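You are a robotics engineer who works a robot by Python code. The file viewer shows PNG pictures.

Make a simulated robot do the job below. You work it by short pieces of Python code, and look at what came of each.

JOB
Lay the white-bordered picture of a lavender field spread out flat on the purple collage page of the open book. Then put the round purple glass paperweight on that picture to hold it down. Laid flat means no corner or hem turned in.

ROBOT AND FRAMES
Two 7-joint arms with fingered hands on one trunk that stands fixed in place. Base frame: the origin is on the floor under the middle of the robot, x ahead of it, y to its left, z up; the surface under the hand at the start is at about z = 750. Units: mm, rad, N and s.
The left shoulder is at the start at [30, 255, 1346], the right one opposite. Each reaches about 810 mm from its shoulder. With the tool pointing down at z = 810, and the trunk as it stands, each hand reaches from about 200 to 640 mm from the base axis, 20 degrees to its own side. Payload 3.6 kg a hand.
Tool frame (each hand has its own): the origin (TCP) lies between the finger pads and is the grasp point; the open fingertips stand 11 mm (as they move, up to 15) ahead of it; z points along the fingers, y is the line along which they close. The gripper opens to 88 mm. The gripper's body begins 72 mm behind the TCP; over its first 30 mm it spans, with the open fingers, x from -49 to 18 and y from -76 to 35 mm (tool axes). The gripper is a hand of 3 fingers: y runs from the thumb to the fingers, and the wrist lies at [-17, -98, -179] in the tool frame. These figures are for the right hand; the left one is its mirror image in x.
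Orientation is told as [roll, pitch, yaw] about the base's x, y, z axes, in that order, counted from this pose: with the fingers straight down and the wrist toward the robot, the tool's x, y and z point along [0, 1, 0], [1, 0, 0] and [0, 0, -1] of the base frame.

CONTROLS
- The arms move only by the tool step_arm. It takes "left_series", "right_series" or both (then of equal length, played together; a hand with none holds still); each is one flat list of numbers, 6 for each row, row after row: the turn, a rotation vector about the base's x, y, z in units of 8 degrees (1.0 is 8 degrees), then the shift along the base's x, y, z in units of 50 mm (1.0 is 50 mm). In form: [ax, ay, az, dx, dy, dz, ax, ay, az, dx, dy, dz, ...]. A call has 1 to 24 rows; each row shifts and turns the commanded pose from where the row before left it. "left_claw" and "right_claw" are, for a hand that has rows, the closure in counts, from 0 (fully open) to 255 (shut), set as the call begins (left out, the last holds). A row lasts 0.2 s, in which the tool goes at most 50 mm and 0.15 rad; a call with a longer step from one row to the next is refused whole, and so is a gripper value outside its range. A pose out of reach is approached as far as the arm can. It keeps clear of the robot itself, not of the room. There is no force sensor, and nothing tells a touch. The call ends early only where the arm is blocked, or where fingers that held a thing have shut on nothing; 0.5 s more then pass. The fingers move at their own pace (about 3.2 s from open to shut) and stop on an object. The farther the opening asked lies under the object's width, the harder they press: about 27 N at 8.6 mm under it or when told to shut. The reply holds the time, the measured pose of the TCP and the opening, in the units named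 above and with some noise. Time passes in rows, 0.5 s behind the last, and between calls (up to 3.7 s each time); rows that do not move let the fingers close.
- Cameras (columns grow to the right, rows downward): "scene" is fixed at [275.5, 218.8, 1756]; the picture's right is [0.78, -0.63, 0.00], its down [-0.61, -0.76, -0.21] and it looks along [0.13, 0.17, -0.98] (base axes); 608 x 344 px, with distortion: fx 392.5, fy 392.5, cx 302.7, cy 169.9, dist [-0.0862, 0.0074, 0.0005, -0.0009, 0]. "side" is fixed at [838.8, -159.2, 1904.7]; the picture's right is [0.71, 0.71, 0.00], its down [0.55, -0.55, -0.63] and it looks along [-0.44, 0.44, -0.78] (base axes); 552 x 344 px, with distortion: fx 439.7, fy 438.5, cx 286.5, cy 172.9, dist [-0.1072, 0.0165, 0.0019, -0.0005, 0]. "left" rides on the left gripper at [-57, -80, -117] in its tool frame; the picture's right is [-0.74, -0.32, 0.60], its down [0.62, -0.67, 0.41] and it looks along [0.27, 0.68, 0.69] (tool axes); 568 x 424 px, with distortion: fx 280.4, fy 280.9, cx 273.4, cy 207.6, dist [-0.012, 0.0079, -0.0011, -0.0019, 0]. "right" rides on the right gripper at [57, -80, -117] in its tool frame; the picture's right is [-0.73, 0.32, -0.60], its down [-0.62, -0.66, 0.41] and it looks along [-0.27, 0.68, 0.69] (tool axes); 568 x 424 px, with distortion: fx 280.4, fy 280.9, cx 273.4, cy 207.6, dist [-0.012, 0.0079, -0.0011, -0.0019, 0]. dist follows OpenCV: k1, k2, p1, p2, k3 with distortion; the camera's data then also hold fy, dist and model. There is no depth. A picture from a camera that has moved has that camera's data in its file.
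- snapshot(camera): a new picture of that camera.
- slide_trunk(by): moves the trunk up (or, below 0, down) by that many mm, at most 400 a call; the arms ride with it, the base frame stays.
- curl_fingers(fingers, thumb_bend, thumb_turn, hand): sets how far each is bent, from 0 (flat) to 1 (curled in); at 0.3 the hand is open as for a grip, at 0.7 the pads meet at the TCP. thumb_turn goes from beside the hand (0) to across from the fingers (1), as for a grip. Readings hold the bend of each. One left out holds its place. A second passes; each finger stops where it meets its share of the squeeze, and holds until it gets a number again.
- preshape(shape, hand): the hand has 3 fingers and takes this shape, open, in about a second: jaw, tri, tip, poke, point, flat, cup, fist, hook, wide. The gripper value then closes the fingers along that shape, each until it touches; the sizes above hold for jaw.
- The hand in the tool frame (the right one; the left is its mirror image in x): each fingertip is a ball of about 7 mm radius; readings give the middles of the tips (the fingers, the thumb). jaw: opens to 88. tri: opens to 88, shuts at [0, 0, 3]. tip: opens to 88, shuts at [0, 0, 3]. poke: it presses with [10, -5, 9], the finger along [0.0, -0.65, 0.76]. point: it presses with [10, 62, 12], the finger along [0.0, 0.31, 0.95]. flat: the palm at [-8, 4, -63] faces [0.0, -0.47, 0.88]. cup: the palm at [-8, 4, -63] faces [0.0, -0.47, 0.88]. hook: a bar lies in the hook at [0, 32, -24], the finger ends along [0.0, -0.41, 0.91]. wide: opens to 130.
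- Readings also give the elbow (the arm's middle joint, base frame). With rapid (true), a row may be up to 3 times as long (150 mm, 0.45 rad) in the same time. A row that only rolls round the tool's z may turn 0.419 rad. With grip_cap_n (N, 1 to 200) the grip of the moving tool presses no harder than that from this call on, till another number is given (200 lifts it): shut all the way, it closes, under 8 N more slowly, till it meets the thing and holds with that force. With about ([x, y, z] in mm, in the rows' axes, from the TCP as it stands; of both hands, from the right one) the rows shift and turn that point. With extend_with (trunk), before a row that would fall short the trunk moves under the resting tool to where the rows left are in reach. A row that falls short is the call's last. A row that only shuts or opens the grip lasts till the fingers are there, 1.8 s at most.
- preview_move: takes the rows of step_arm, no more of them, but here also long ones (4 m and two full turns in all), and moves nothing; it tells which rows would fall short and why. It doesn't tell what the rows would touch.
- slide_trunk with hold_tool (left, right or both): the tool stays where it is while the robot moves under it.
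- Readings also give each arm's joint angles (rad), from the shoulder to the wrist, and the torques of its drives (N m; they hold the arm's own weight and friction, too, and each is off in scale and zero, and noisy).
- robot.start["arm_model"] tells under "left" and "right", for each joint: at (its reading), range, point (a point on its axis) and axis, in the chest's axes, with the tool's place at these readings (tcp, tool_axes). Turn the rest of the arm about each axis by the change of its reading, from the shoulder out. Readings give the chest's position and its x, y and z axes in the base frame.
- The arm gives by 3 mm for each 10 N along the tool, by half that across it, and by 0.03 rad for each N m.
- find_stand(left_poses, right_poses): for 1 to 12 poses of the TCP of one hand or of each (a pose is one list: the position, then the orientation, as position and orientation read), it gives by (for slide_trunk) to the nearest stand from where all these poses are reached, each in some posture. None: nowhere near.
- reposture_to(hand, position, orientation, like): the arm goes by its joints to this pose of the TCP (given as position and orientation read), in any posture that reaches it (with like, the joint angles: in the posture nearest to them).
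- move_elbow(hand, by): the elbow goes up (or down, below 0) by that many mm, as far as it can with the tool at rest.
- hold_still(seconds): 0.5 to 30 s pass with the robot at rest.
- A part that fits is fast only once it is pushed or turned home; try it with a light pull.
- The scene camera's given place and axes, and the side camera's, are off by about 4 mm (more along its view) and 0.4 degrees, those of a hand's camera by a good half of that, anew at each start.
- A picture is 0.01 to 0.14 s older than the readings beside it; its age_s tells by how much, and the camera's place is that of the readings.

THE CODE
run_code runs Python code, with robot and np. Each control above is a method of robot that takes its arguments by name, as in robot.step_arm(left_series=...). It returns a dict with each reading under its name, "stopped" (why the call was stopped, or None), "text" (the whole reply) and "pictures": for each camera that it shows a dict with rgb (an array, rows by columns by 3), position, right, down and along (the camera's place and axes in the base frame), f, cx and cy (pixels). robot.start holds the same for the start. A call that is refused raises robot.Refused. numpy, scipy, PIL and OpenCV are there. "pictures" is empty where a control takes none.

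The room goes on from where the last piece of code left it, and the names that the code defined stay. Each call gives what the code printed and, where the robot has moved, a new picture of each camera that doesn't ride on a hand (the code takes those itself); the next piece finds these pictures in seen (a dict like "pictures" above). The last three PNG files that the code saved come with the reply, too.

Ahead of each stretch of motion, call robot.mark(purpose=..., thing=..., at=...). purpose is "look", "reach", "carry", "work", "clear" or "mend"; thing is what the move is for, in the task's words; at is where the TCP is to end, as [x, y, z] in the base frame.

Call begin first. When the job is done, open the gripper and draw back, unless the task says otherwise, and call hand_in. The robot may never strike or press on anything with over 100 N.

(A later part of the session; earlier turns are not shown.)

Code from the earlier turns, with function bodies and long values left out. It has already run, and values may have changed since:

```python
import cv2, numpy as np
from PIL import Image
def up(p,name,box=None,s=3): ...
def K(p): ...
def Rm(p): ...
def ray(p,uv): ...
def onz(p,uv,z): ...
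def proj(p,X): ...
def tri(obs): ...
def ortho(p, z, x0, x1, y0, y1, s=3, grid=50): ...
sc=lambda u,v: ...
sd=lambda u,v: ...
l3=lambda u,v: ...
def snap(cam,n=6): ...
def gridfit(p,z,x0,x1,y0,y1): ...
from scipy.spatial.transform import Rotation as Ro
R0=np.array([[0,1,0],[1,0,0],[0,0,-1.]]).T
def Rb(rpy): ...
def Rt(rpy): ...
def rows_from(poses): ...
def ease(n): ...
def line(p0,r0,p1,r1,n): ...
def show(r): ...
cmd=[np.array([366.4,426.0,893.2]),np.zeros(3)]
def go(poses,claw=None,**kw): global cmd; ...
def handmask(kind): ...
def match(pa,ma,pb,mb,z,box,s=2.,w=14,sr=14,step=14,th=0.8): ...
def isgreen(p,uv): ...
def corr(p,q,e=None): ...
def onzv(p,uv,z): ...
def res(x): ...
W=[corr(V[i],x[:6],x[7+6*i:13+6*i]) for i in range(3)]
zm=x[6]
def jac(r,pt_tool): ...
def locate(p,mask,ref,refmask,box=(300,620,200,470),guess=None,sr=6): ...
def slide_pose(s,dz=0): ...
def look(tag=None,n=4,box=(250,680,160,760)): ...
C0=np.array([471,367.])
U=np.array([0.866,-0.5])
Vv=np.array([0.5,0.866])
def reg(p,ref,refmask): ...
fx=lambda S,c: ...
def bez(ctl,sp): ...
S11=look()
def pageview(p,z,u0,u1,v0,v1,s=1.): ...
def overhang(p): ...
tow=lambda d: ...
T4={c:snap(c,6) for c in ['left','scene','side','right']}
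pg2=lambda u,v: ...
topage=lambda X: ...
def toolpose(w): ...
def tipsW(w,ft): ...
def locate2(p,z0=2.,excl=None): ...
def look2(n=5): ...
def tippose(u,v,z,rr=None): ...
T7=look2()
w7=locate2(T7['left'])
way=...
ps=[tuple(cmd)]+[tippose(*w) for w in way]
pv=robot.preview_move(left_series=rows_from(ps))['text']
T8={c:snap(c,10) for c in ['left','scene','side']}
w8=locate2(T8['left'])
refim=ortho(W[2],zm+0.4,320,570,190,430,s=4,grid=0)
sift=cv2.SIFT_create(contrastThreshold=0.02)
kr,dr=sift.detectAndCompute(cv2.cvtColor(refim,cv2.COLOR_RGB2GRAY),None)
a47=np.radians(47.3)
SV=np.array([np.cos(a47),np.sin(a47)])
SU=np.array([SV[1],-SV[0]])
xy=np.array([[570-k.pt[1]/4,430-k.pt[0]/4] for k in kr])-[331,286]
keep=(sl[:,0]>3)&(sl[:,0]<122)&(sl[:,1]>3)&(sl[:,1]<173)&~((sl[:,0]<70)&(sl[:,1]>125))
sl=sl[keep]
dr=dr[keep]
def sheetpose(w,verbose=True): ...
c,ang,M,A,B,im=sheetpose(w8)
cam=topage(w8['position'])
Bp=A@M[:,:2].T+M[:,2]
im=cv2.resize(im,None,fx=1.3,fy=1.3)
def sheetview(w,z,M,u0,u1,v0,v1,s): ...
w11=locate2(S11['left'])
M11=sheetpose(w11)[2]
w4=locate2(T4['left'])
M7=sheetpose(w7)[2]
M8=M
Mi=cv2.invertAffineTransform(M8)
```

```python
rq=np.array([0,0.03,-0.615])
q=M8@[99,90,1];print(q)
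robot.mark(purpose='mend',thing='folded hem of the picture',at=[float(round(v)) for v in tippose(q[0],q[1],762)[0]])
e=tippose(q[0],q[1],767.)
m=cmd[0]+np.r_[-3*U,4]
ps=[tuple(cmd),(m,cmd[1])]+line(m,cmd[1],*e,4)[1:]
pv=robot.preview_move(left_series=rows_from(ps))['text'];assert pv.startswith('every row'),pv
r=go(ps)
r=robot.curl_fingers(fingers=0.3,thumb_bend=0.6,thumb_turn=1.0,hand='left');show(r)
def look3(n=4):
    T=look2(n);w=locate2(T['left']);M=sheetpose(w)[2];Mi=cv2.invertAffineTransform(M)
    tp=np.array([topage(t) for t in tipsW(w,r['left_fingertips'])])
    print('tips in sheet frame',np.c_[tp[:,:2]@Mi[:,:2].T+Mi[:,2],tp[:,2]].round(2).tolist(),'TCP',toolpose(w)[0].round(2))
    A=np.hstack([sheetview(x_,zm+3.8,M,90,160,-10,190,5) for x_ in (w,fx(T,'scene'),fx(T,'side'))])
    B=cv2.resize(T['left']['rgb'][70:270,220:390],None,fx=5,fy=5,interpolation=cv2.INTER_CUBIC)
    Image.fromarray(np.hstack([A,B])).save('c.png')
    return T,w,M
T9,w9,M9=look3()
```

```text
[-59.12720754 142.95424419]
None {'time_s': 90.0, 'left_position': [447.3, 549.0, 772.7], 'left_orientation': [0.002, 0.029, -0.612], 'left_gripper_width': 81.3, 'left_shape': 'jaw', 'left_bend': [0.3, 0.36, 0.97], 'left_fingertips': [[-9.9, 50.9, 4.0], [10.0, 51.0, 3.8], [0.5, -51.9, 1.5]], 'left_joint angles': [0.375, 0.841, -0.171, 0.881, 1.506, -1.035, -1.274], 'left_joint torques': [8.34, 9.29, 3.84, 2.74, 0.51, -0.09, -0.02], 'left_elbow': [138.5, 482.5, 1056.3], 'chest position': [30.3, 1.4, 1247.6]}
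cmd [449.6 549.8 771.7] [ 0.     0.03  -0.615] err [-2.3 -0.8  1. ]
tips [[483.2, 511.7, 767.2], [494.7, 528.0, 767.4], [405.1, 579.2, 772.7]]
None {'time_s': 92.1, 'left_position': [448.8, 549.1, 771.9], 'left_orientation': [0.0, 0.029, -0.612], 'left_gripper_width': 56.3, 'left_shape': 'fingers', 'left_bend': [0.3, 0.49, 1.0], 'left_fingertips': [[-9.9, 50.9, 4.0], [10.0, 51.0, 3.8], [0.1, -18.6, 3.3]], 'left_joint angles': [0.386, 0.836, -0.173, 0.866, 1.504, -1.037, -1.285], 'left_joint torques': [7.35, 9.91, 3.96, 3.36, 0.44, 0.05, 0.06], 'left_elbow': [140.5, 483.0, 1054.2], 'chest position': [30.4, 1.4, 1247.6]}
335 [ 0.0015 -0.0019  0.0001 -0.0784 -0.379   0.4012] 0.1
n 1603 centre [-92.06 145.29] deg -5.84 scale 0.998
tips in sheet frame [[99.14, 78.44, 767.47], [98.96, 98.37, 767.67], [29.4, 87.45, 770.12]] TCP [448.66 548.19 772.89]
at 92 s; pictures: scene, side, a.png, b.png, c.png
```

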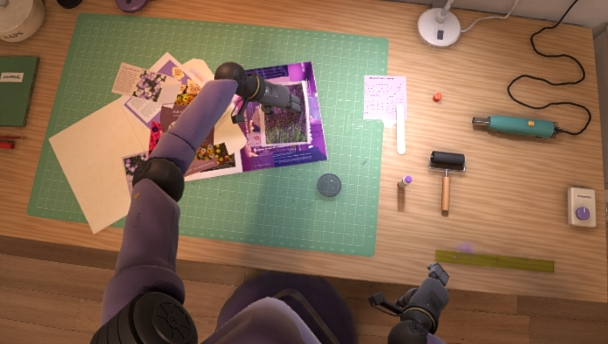

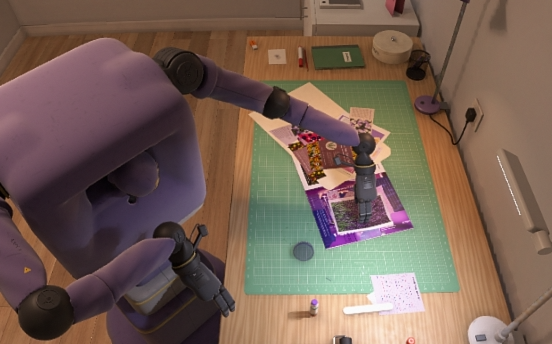

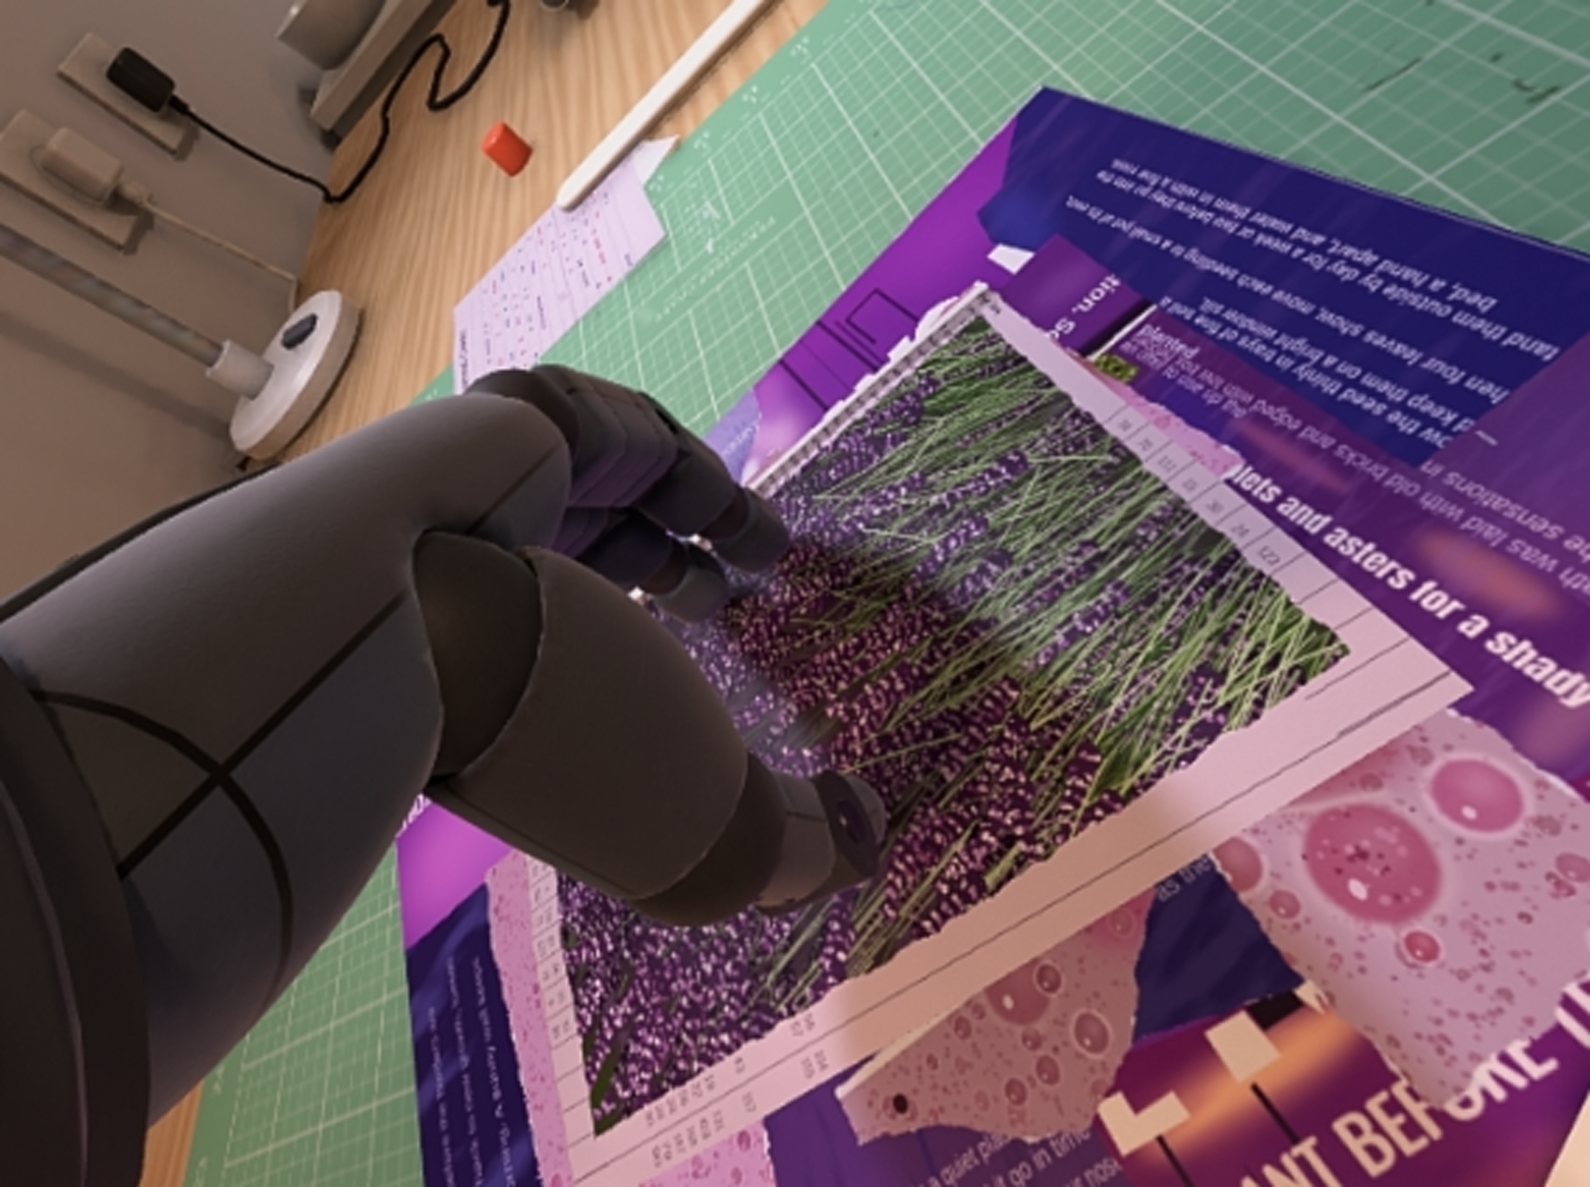

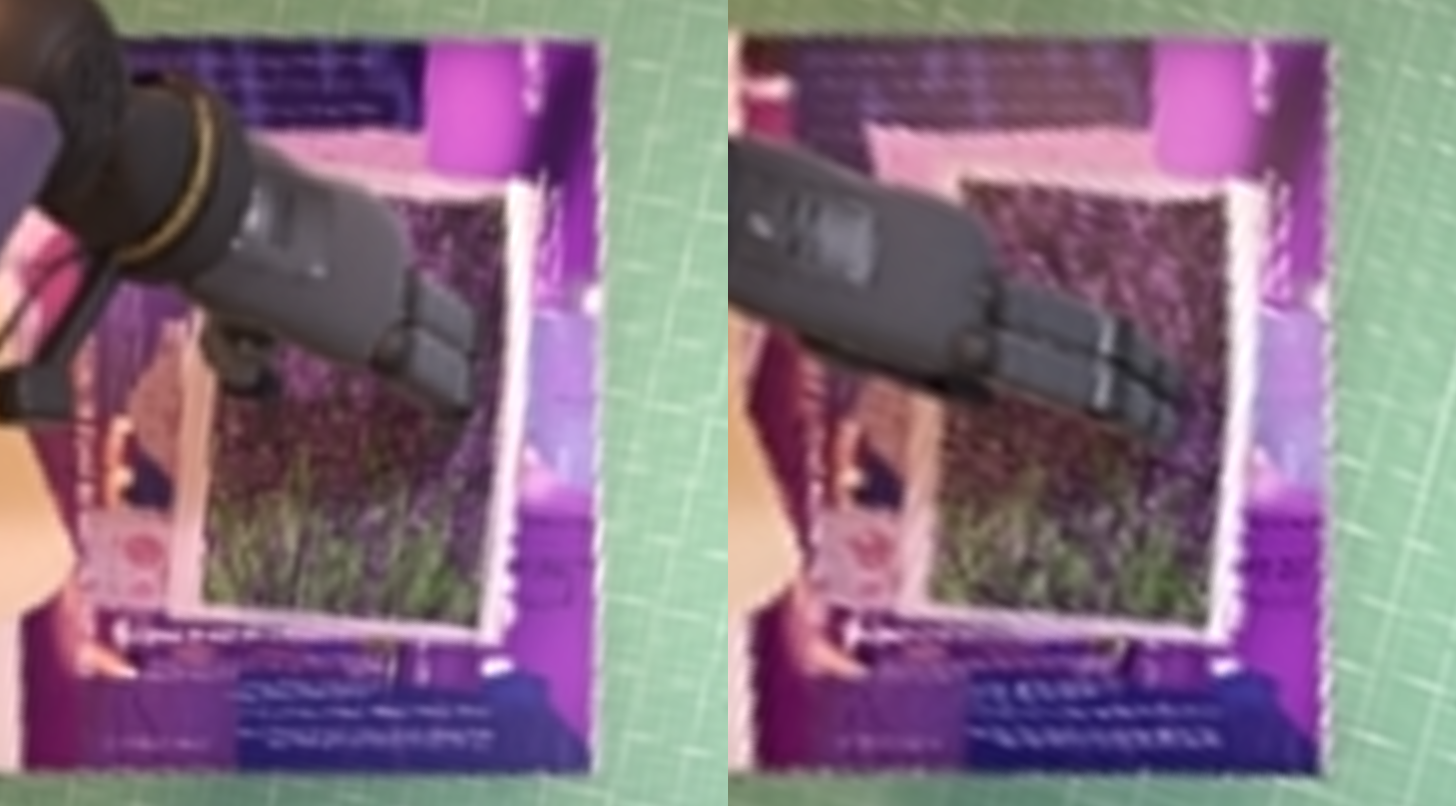

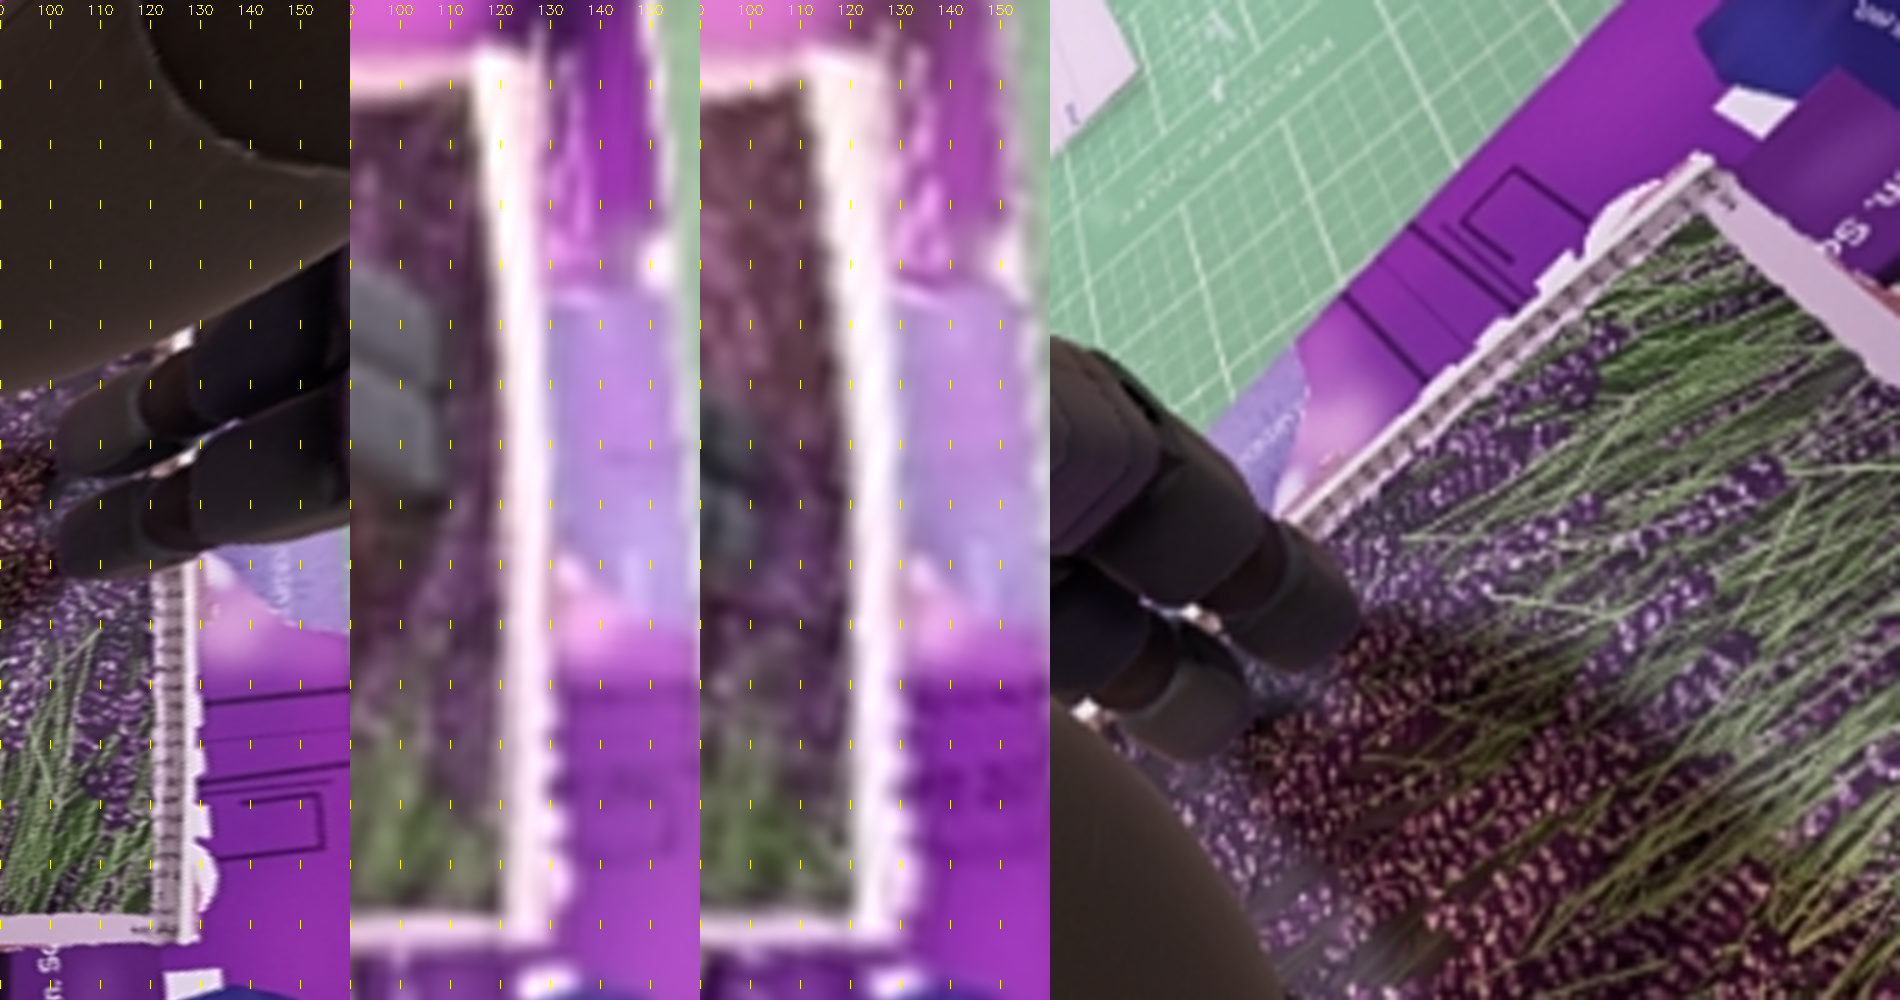

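```python
thb=np.array([0,-18.6,3.3])
th0=cmd[0]+Rt(rq)@thb;fw=np.array([np.cos(rq[2]),np.sin(rq[2]),0])
def thpose(th,pitch,yaw=None):
    rr=np.array([0,pitch,rq[2] if yaw is None else yaw]);return (th-Rt(rr)@thb,rr)
th1=th0+3*fw+[0,0,-4.9]
r=go([tuple(cmd),thpose(th0+1*fw+[0,0,-3.4],0.024),thpose(th1,0.02)])
r=robot.curl_fingers(fingers=0.22,hand='left');show(r)
T10,w10,M10=look3()
```

```text
None {'time_s': 92.8, 'left_position': [452.1, 547.9, 768.4], 'left_orientation': [0.0, 0.02, -0.61], 'left_gripper_width': 56.3, 'left_shape': 'fingers', 'left_bend': [0.3, 0.49, 1.0], 'left_fingertips': [[-9.9, 50.9, 4.0], [10.0, 51.0, 3.8], [0.1, -18.6, 3.3]], 'left_joint angles': [0.405, 0.822, -0.173, 0.829, 1.51, -1.037, -1.311], 'left_joint torques': [8.18, 9.42, 3.62, 3.0, 0.37, 0.0, 0.03], 'left_elbow': [146.8, 479.1, 1052.0], 'chest position': [30.5, 1.4, 1247.6]}
cmd [452.  548.1 767. ] [ 0.     0.02  -0.615] err [ 0.1 -0.2  1.4]
tips [[488.1, 510.7, 763.4], [499.6, 526.9, 763.6], [436.9, 558.7, 765.5]]
None {'time_s': 93.8, 'left_position': [451.3, 547.7, 768.2], 'left_orientation': [0.0, 0.02, -0.61], 'left_gripper_width': 67.3, 'left_shape': 'fingers', 'left_bend': [0.22, 0.62, 1.0], 'left_fingertips': [[-9.5, 63.4, 1.3], [9.7, 62.8, 2.1], [0.1, -18.6, 3.3]], 'left_joint angles': [0.401, 0.822, -0.173, 0.834, 1.508, -1.035, -1.309], 'left_joint torques': [8.12, 9.86, 3.67, 3.03, 0.44, 0.01, 0.03], 'left_elbow': [146.2, 479.3, 1051.4], 'chest position': [30.4, 1.4, 1247.6]}
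324 [-0.0001 -0.0038 -0.0014 -0.0248 -0.4345  1.2816] 0.1
n 1597 centre [-92.04 145.3 ] deg -5.85 scale 0.9982
tips in sheet frame [[114.31, 78.96, 766.01], [113.41, 98.18, 765.19], [32.01, 87.38, 765.61]] TCP [450.72 546.63 768.54]
at 94 s; pictures: scene, side, a.png, b.png, c.png
```

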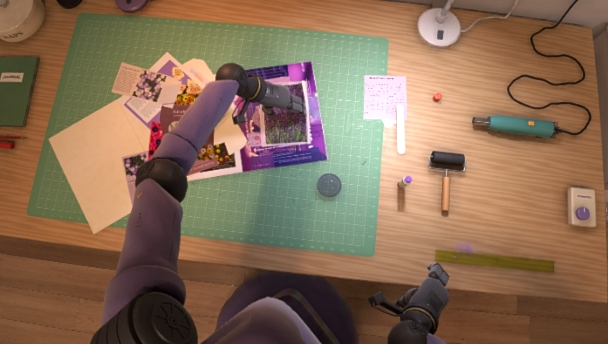

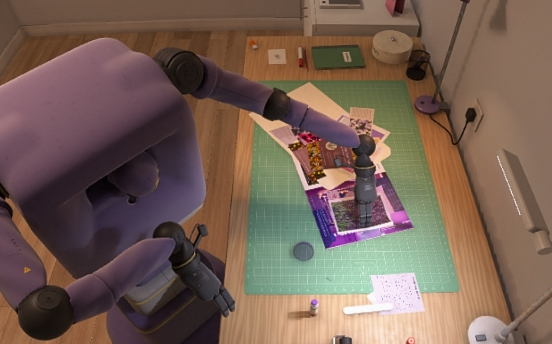

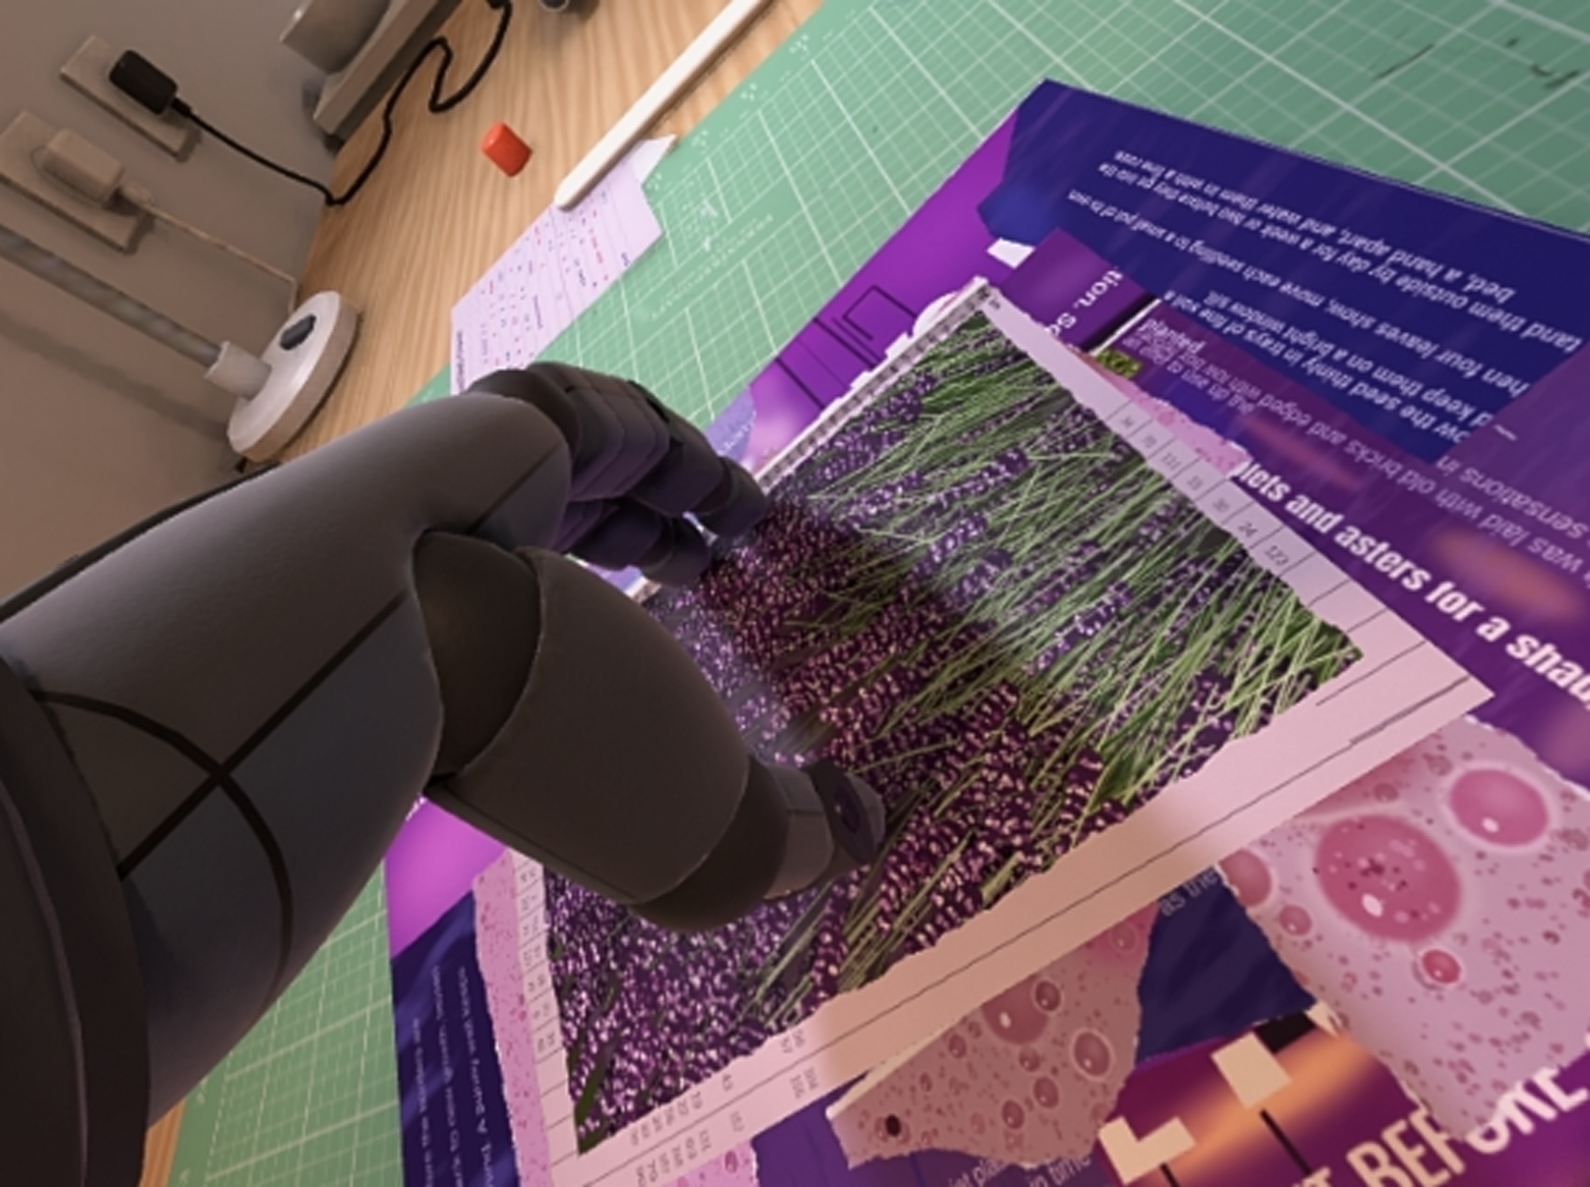

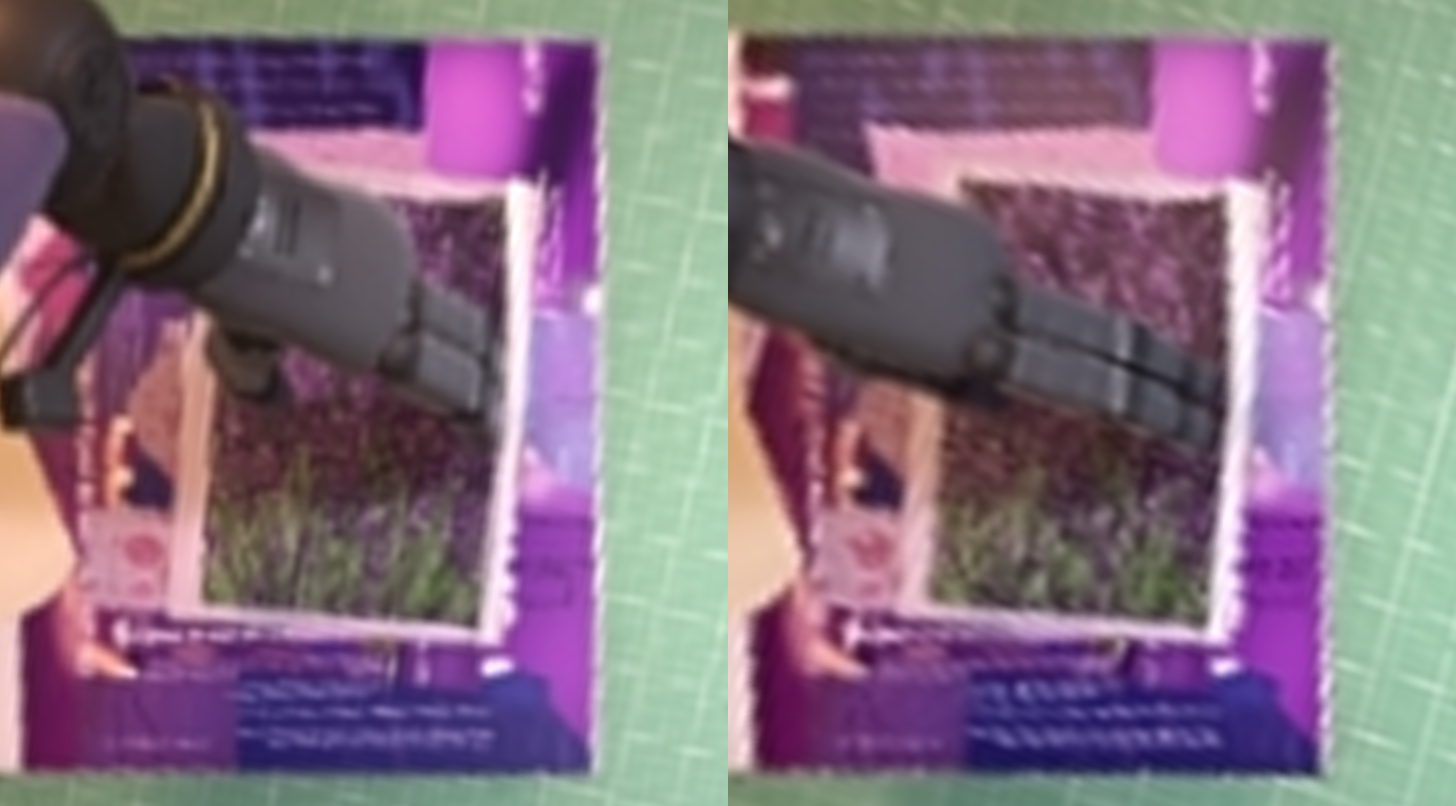

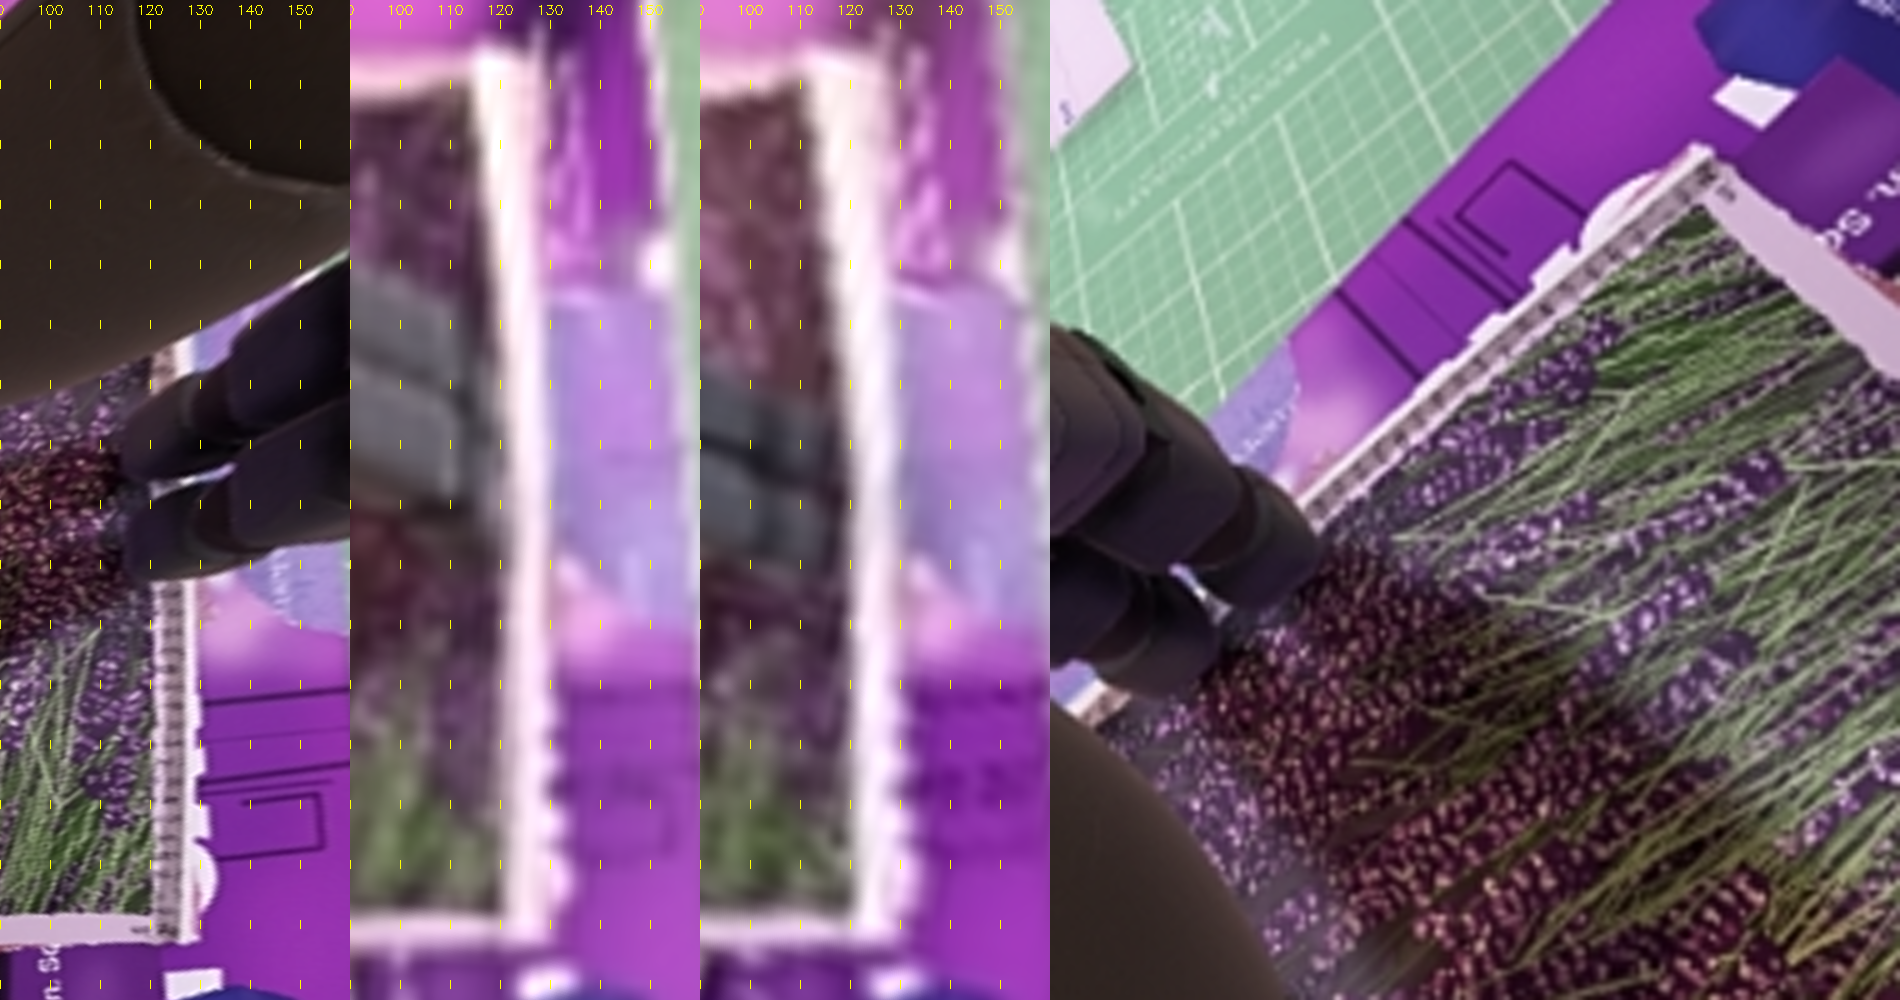

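```python
Mt=np.array([[1,0,-116-66.],[0,1,138-89.]])
d=tow(Mt@[32,87.4,1]-M10@[32,87.4,1]);th2=th1+np.r_[d,-0.6];y2=rq[2]+np.radians(5.85)
ps=[tuple(cmd)]+[thpose(th1+np.r_[d*s,-0.6],0.02,rq[2]+(y2-rq[2])*s) for s in (0.04,0.3,0.65,0.92,1)]
y3=-0.42
f3=pg2(*(Mt@[101.5,157,1]));th3=np.r_[f3-81.7*np.array([np.cos(y3),np.sin(y3)])+[1.3,1.4],th1[2]+3.5]
ps+=[thpose(th2+[0,0,6],0.02,y2)]
for s in ease(5)[1:]: ps.append(thpose((th2+[0,0,6])*(1-s)+th3*s+np.r_[-U*6,4]*np.sin(np.pi*s),0.02+0.028*s,y2+(y3-y2)*s))
pv=robot.preview_move(left_series=rows_from(ps+[thpose(th3-[0,0,4],0.2,y3)]))['text'];print(pv);assert pv.startswith('every row')
robot.mark(purpose='mend',thing='folded hem of the picture',at=[float(round(v)) for v in ps[-1][0]])
r=go(ps)
T11,w11,M11=look3()
```

```text
every row is in reach
left fingertips at the last pose, as now bent (base frame): [[499.0, 578.0, 750.0], [507.0, 596.0, 750.0], [429.0, 620.0, 765.0]]
None {'time_s': 96.6, 'left_position': [447.3, 612.2, 772.4], 'left_orientation': [-0.002, 0.046, -0.422], 'left_gripper_width': 67.3, 'left_shape': 'fingers', 'left_bend': [0.22, 0.62, 1.0], 'left_fingertips': [[-9.5, 63.4, 1.3], [9.7, 62.8, 2.1], [0.4, -19.1, 1.7]], 'left_joint angles': [0.579, 0.834, -0.197, 0.508, 1.522, -1.016, -1.377], 'left_joint torques': [8.13, 10.05, 2.56, 3.23, 0.36, 0.04, 0.09], 'left_elbow': [176.6, 484.3, 1071.5], 'chest position': [30.6, 1.9, 1246.1]}
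cmd [448.1 612.7 770. ] [ 0.     0.048 -0.42 ] err [-0.8 -0.5  2.4]
tips [[501.1, 577.6, 768.2], [508.4, 595.4, 767.4], [430.0, 620.4, 771.6]]
145 [-0.0013 -0.0013  0.001  -0.2607 -1.0101  0.9599] 0.11
n 2146 centre [-101.14  142.94] deg -4.07 scale 0.9973
tips in sheet frame [[84.79, 143.68, 766.65], [80.86, 162.53, 765.82], [1.66, 139.25, 769.84]] TCP [447.11 610.62 770.7 ]
at 97 s; pictures: scene, side, a.png, b.png, c.png
```

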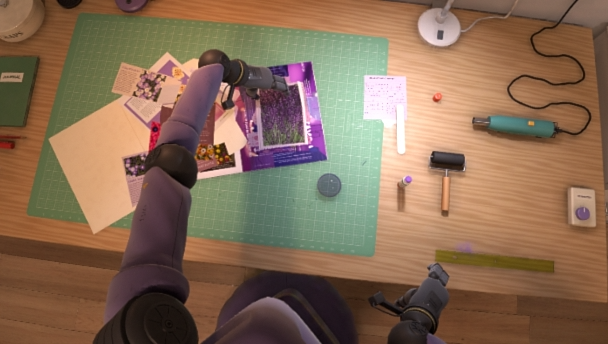

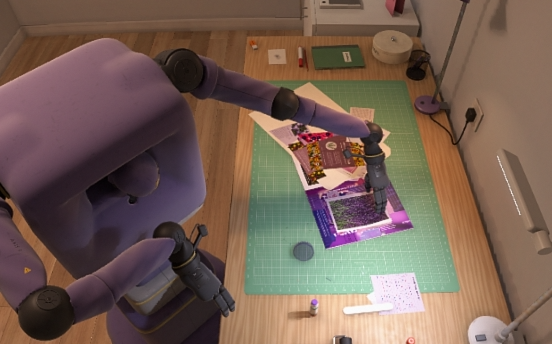

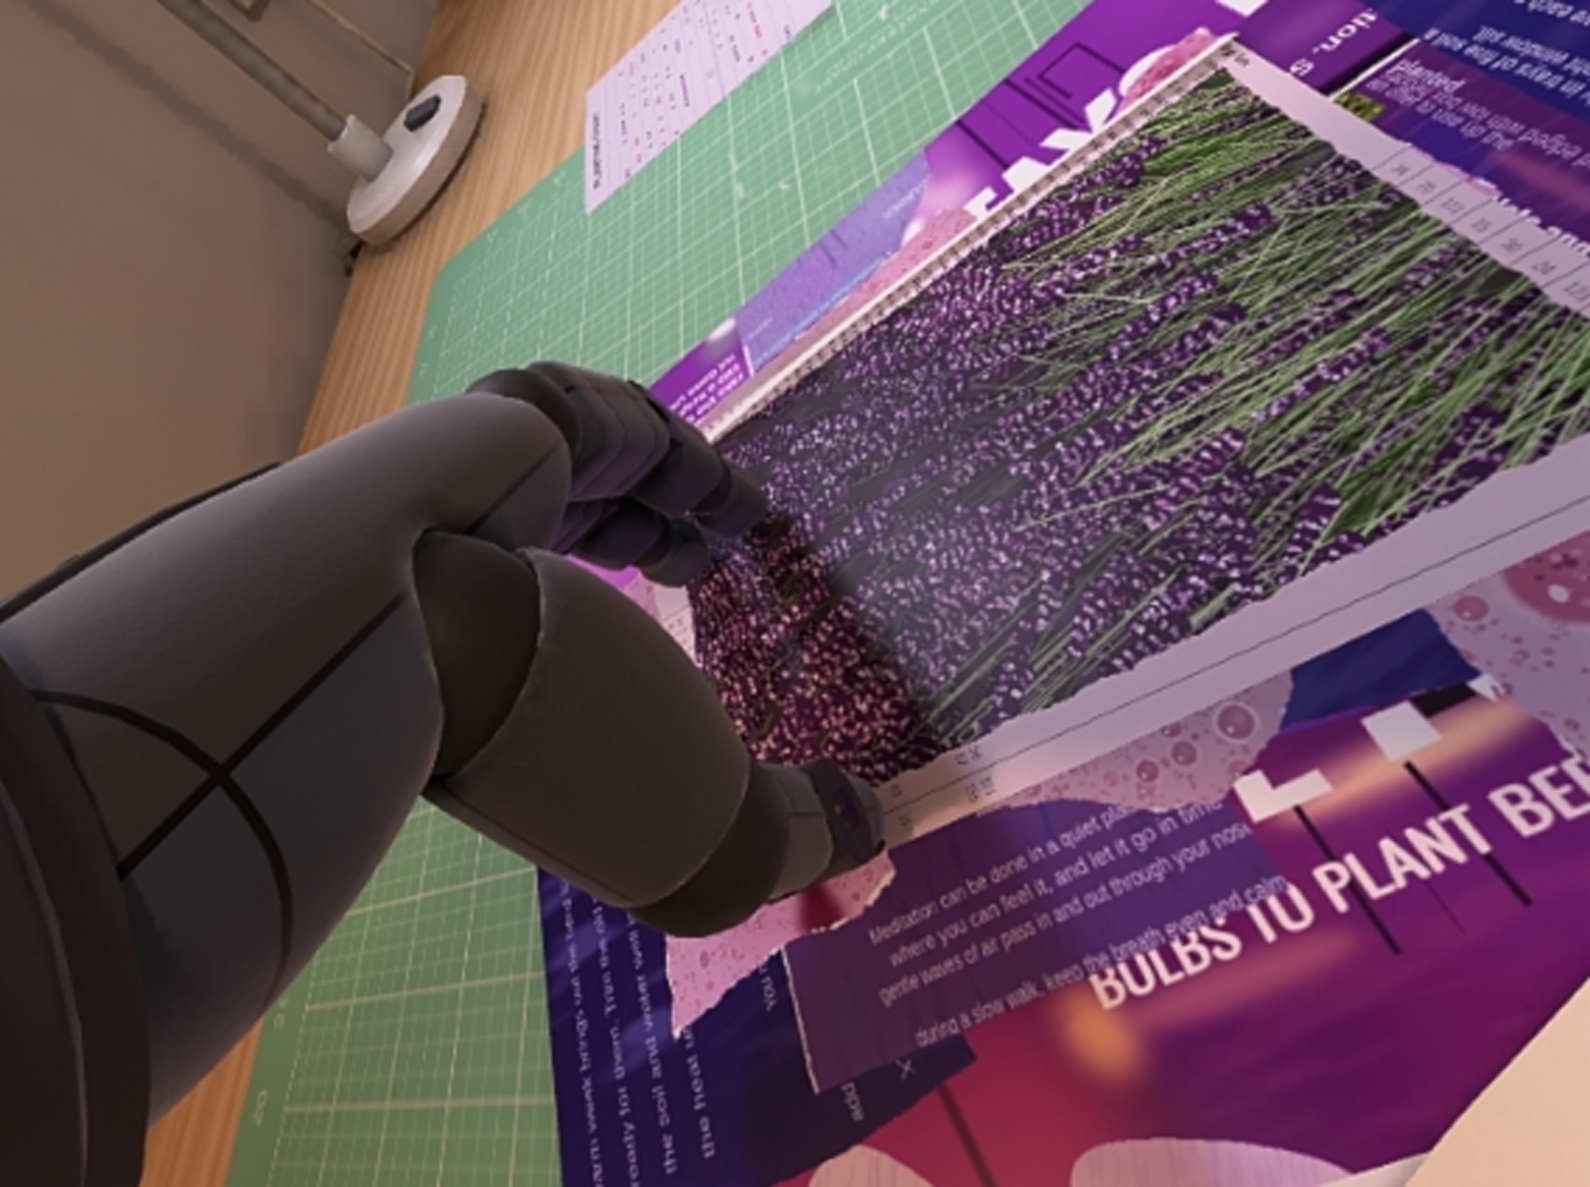

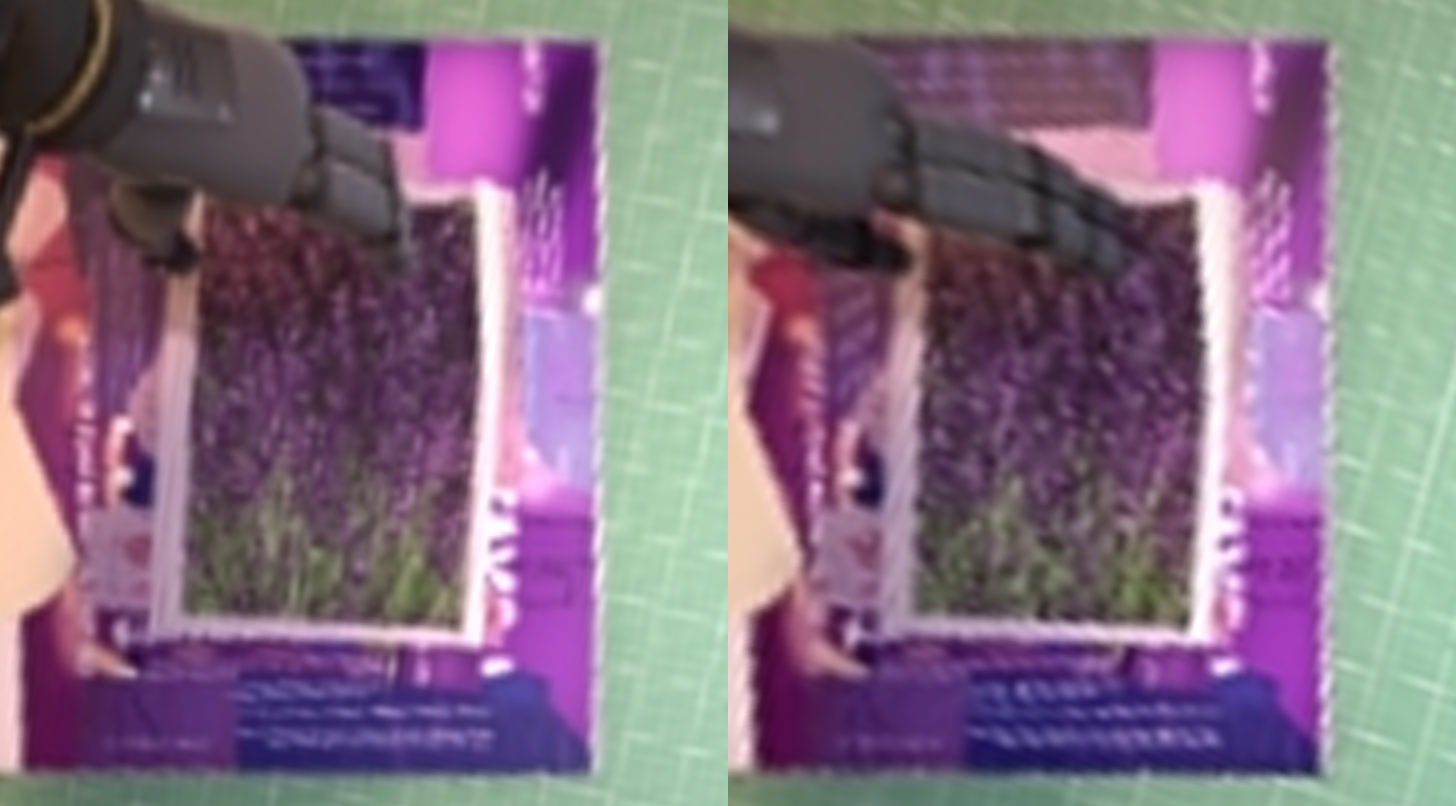

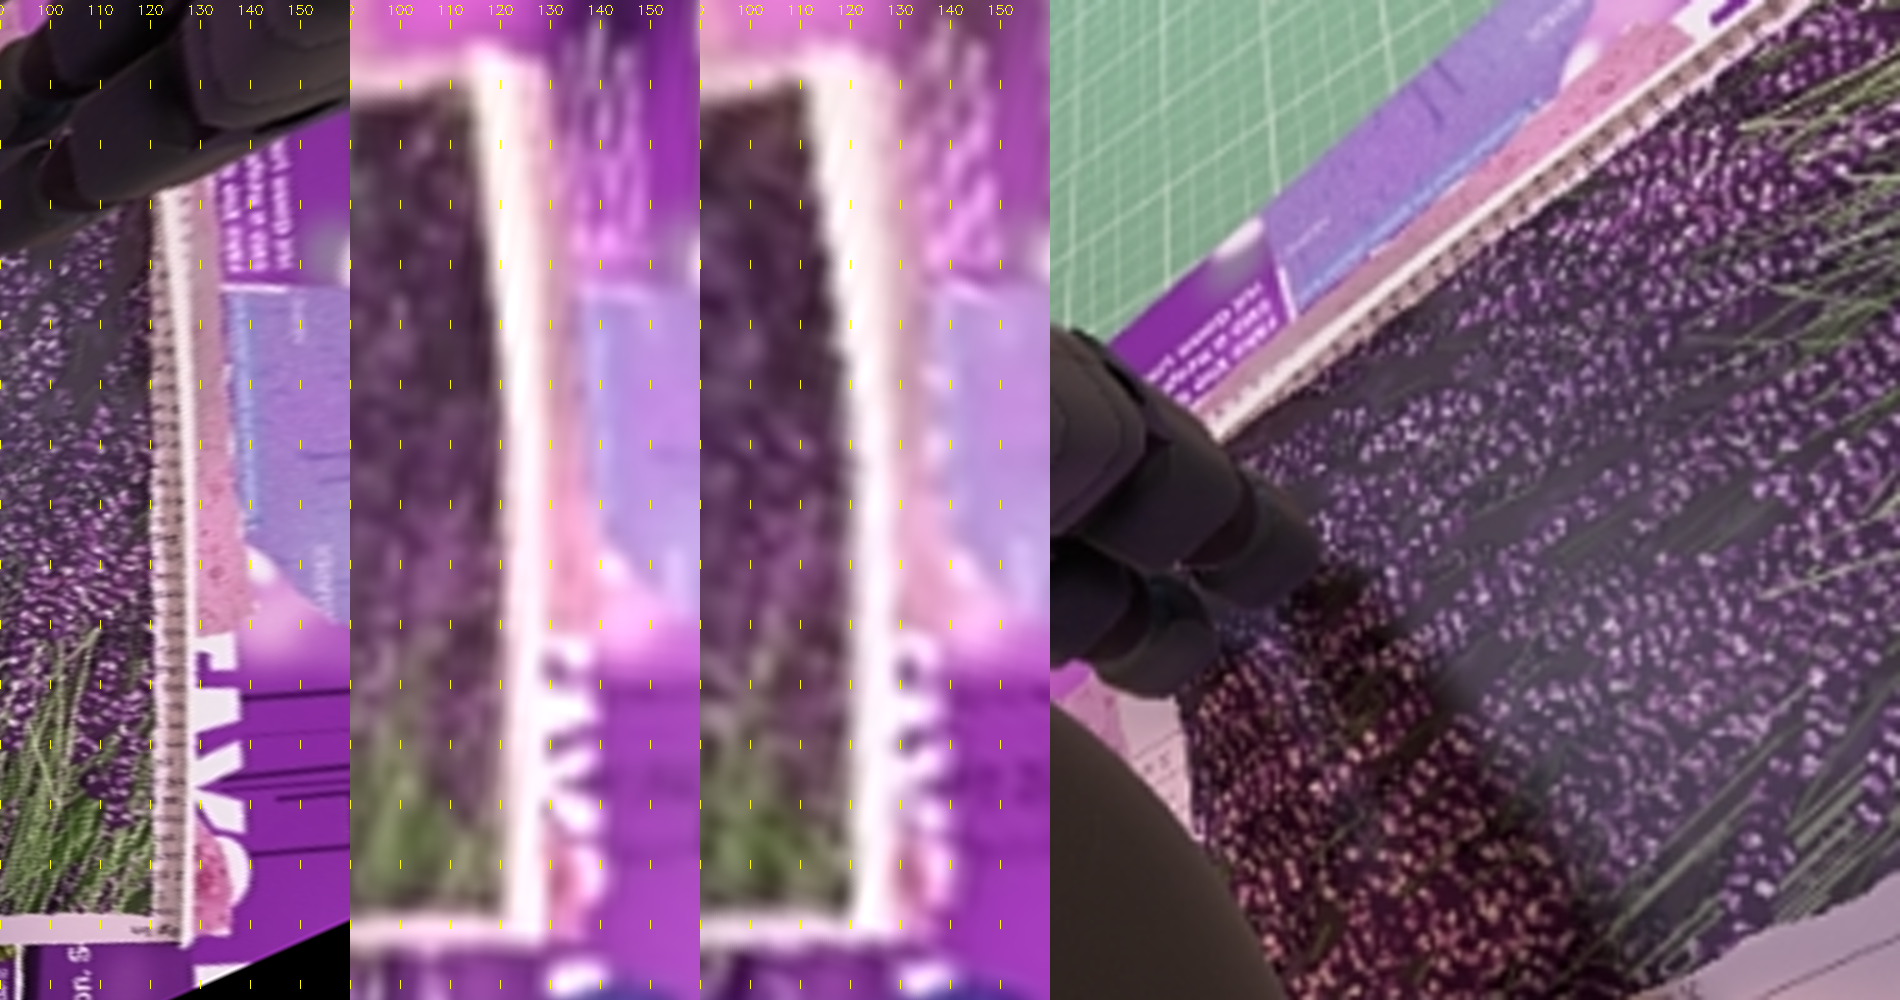

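```python
y4=-0.47
fW=tipsW(w11,[[0,63.1,1.7]])[0];fC=cmd[0]+Rt(cmd[1])@[0,63.1,1.7];off=fC-fW;print(off)
f4=pg2(*(M11@[103.5,156,1]))+off[:2]
th4=np.r_[f4-81.7*np.array([np.cos(y4),np.sin(y4)]),th3[2]-4.4]
ps=[tuple(cmd)]+[thpose(th3+(th4-th3)*[s,s,t],0.048-0.018*s,y3+(y4-y3)*s) for s,t in ((0.25,0),(0.7,0.1),(0.98,0.5),(1,1))]
pv=robot.preview_move(left_series=rows_from(ps+[thpose(th4,0.2,y4)]))['text'];print(pv);assert pv.startswith('every row')
r=go(ps)
T12,w12,M12=look3()
print('give',toolpose(w12)[0]-cmd[0]-(toolpose(w11)[0]-ps[0][0]),Ro.from_matrix(toolpose(w12)[1]@R0.T).as_euler('xyz')-cmd[1],Ro.from_matrix(toolpose(w11)[1]@R0.T).as_euler('xyz')-ps[0][1])
```

```text
[ 1.02137773  2.22162418 -0.9658304 ]
left hand would fall short: row 3, 4, 5 (row 3: the arm is stretched; short by 7.0 mm and 0.017 rad; the last pose is in reach with the trunk moved by -100.0 mm; with extend_with the robot looks for a place from which the rows are in reach)
left fingertips at the last pose, as now bent (base frame): [[517.0, 569.0, 750.0], [527.0, 587.0, 750.0], [450.0, 614.0, 765.0]]
Traceback (most recent call last):
  File "code37", line 7, in <module>
    pv=robot.preview_move(left_series=rows_from(ps+[thpose(th4,0.2,y4)]))['text'];print(pv);assert pv.startswith('every row')
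                                                                                                   ~~~~~~~~~~~~~^^^^^^^^^^^^^
AssertionError
at 97 s; pictures: scene, side
```

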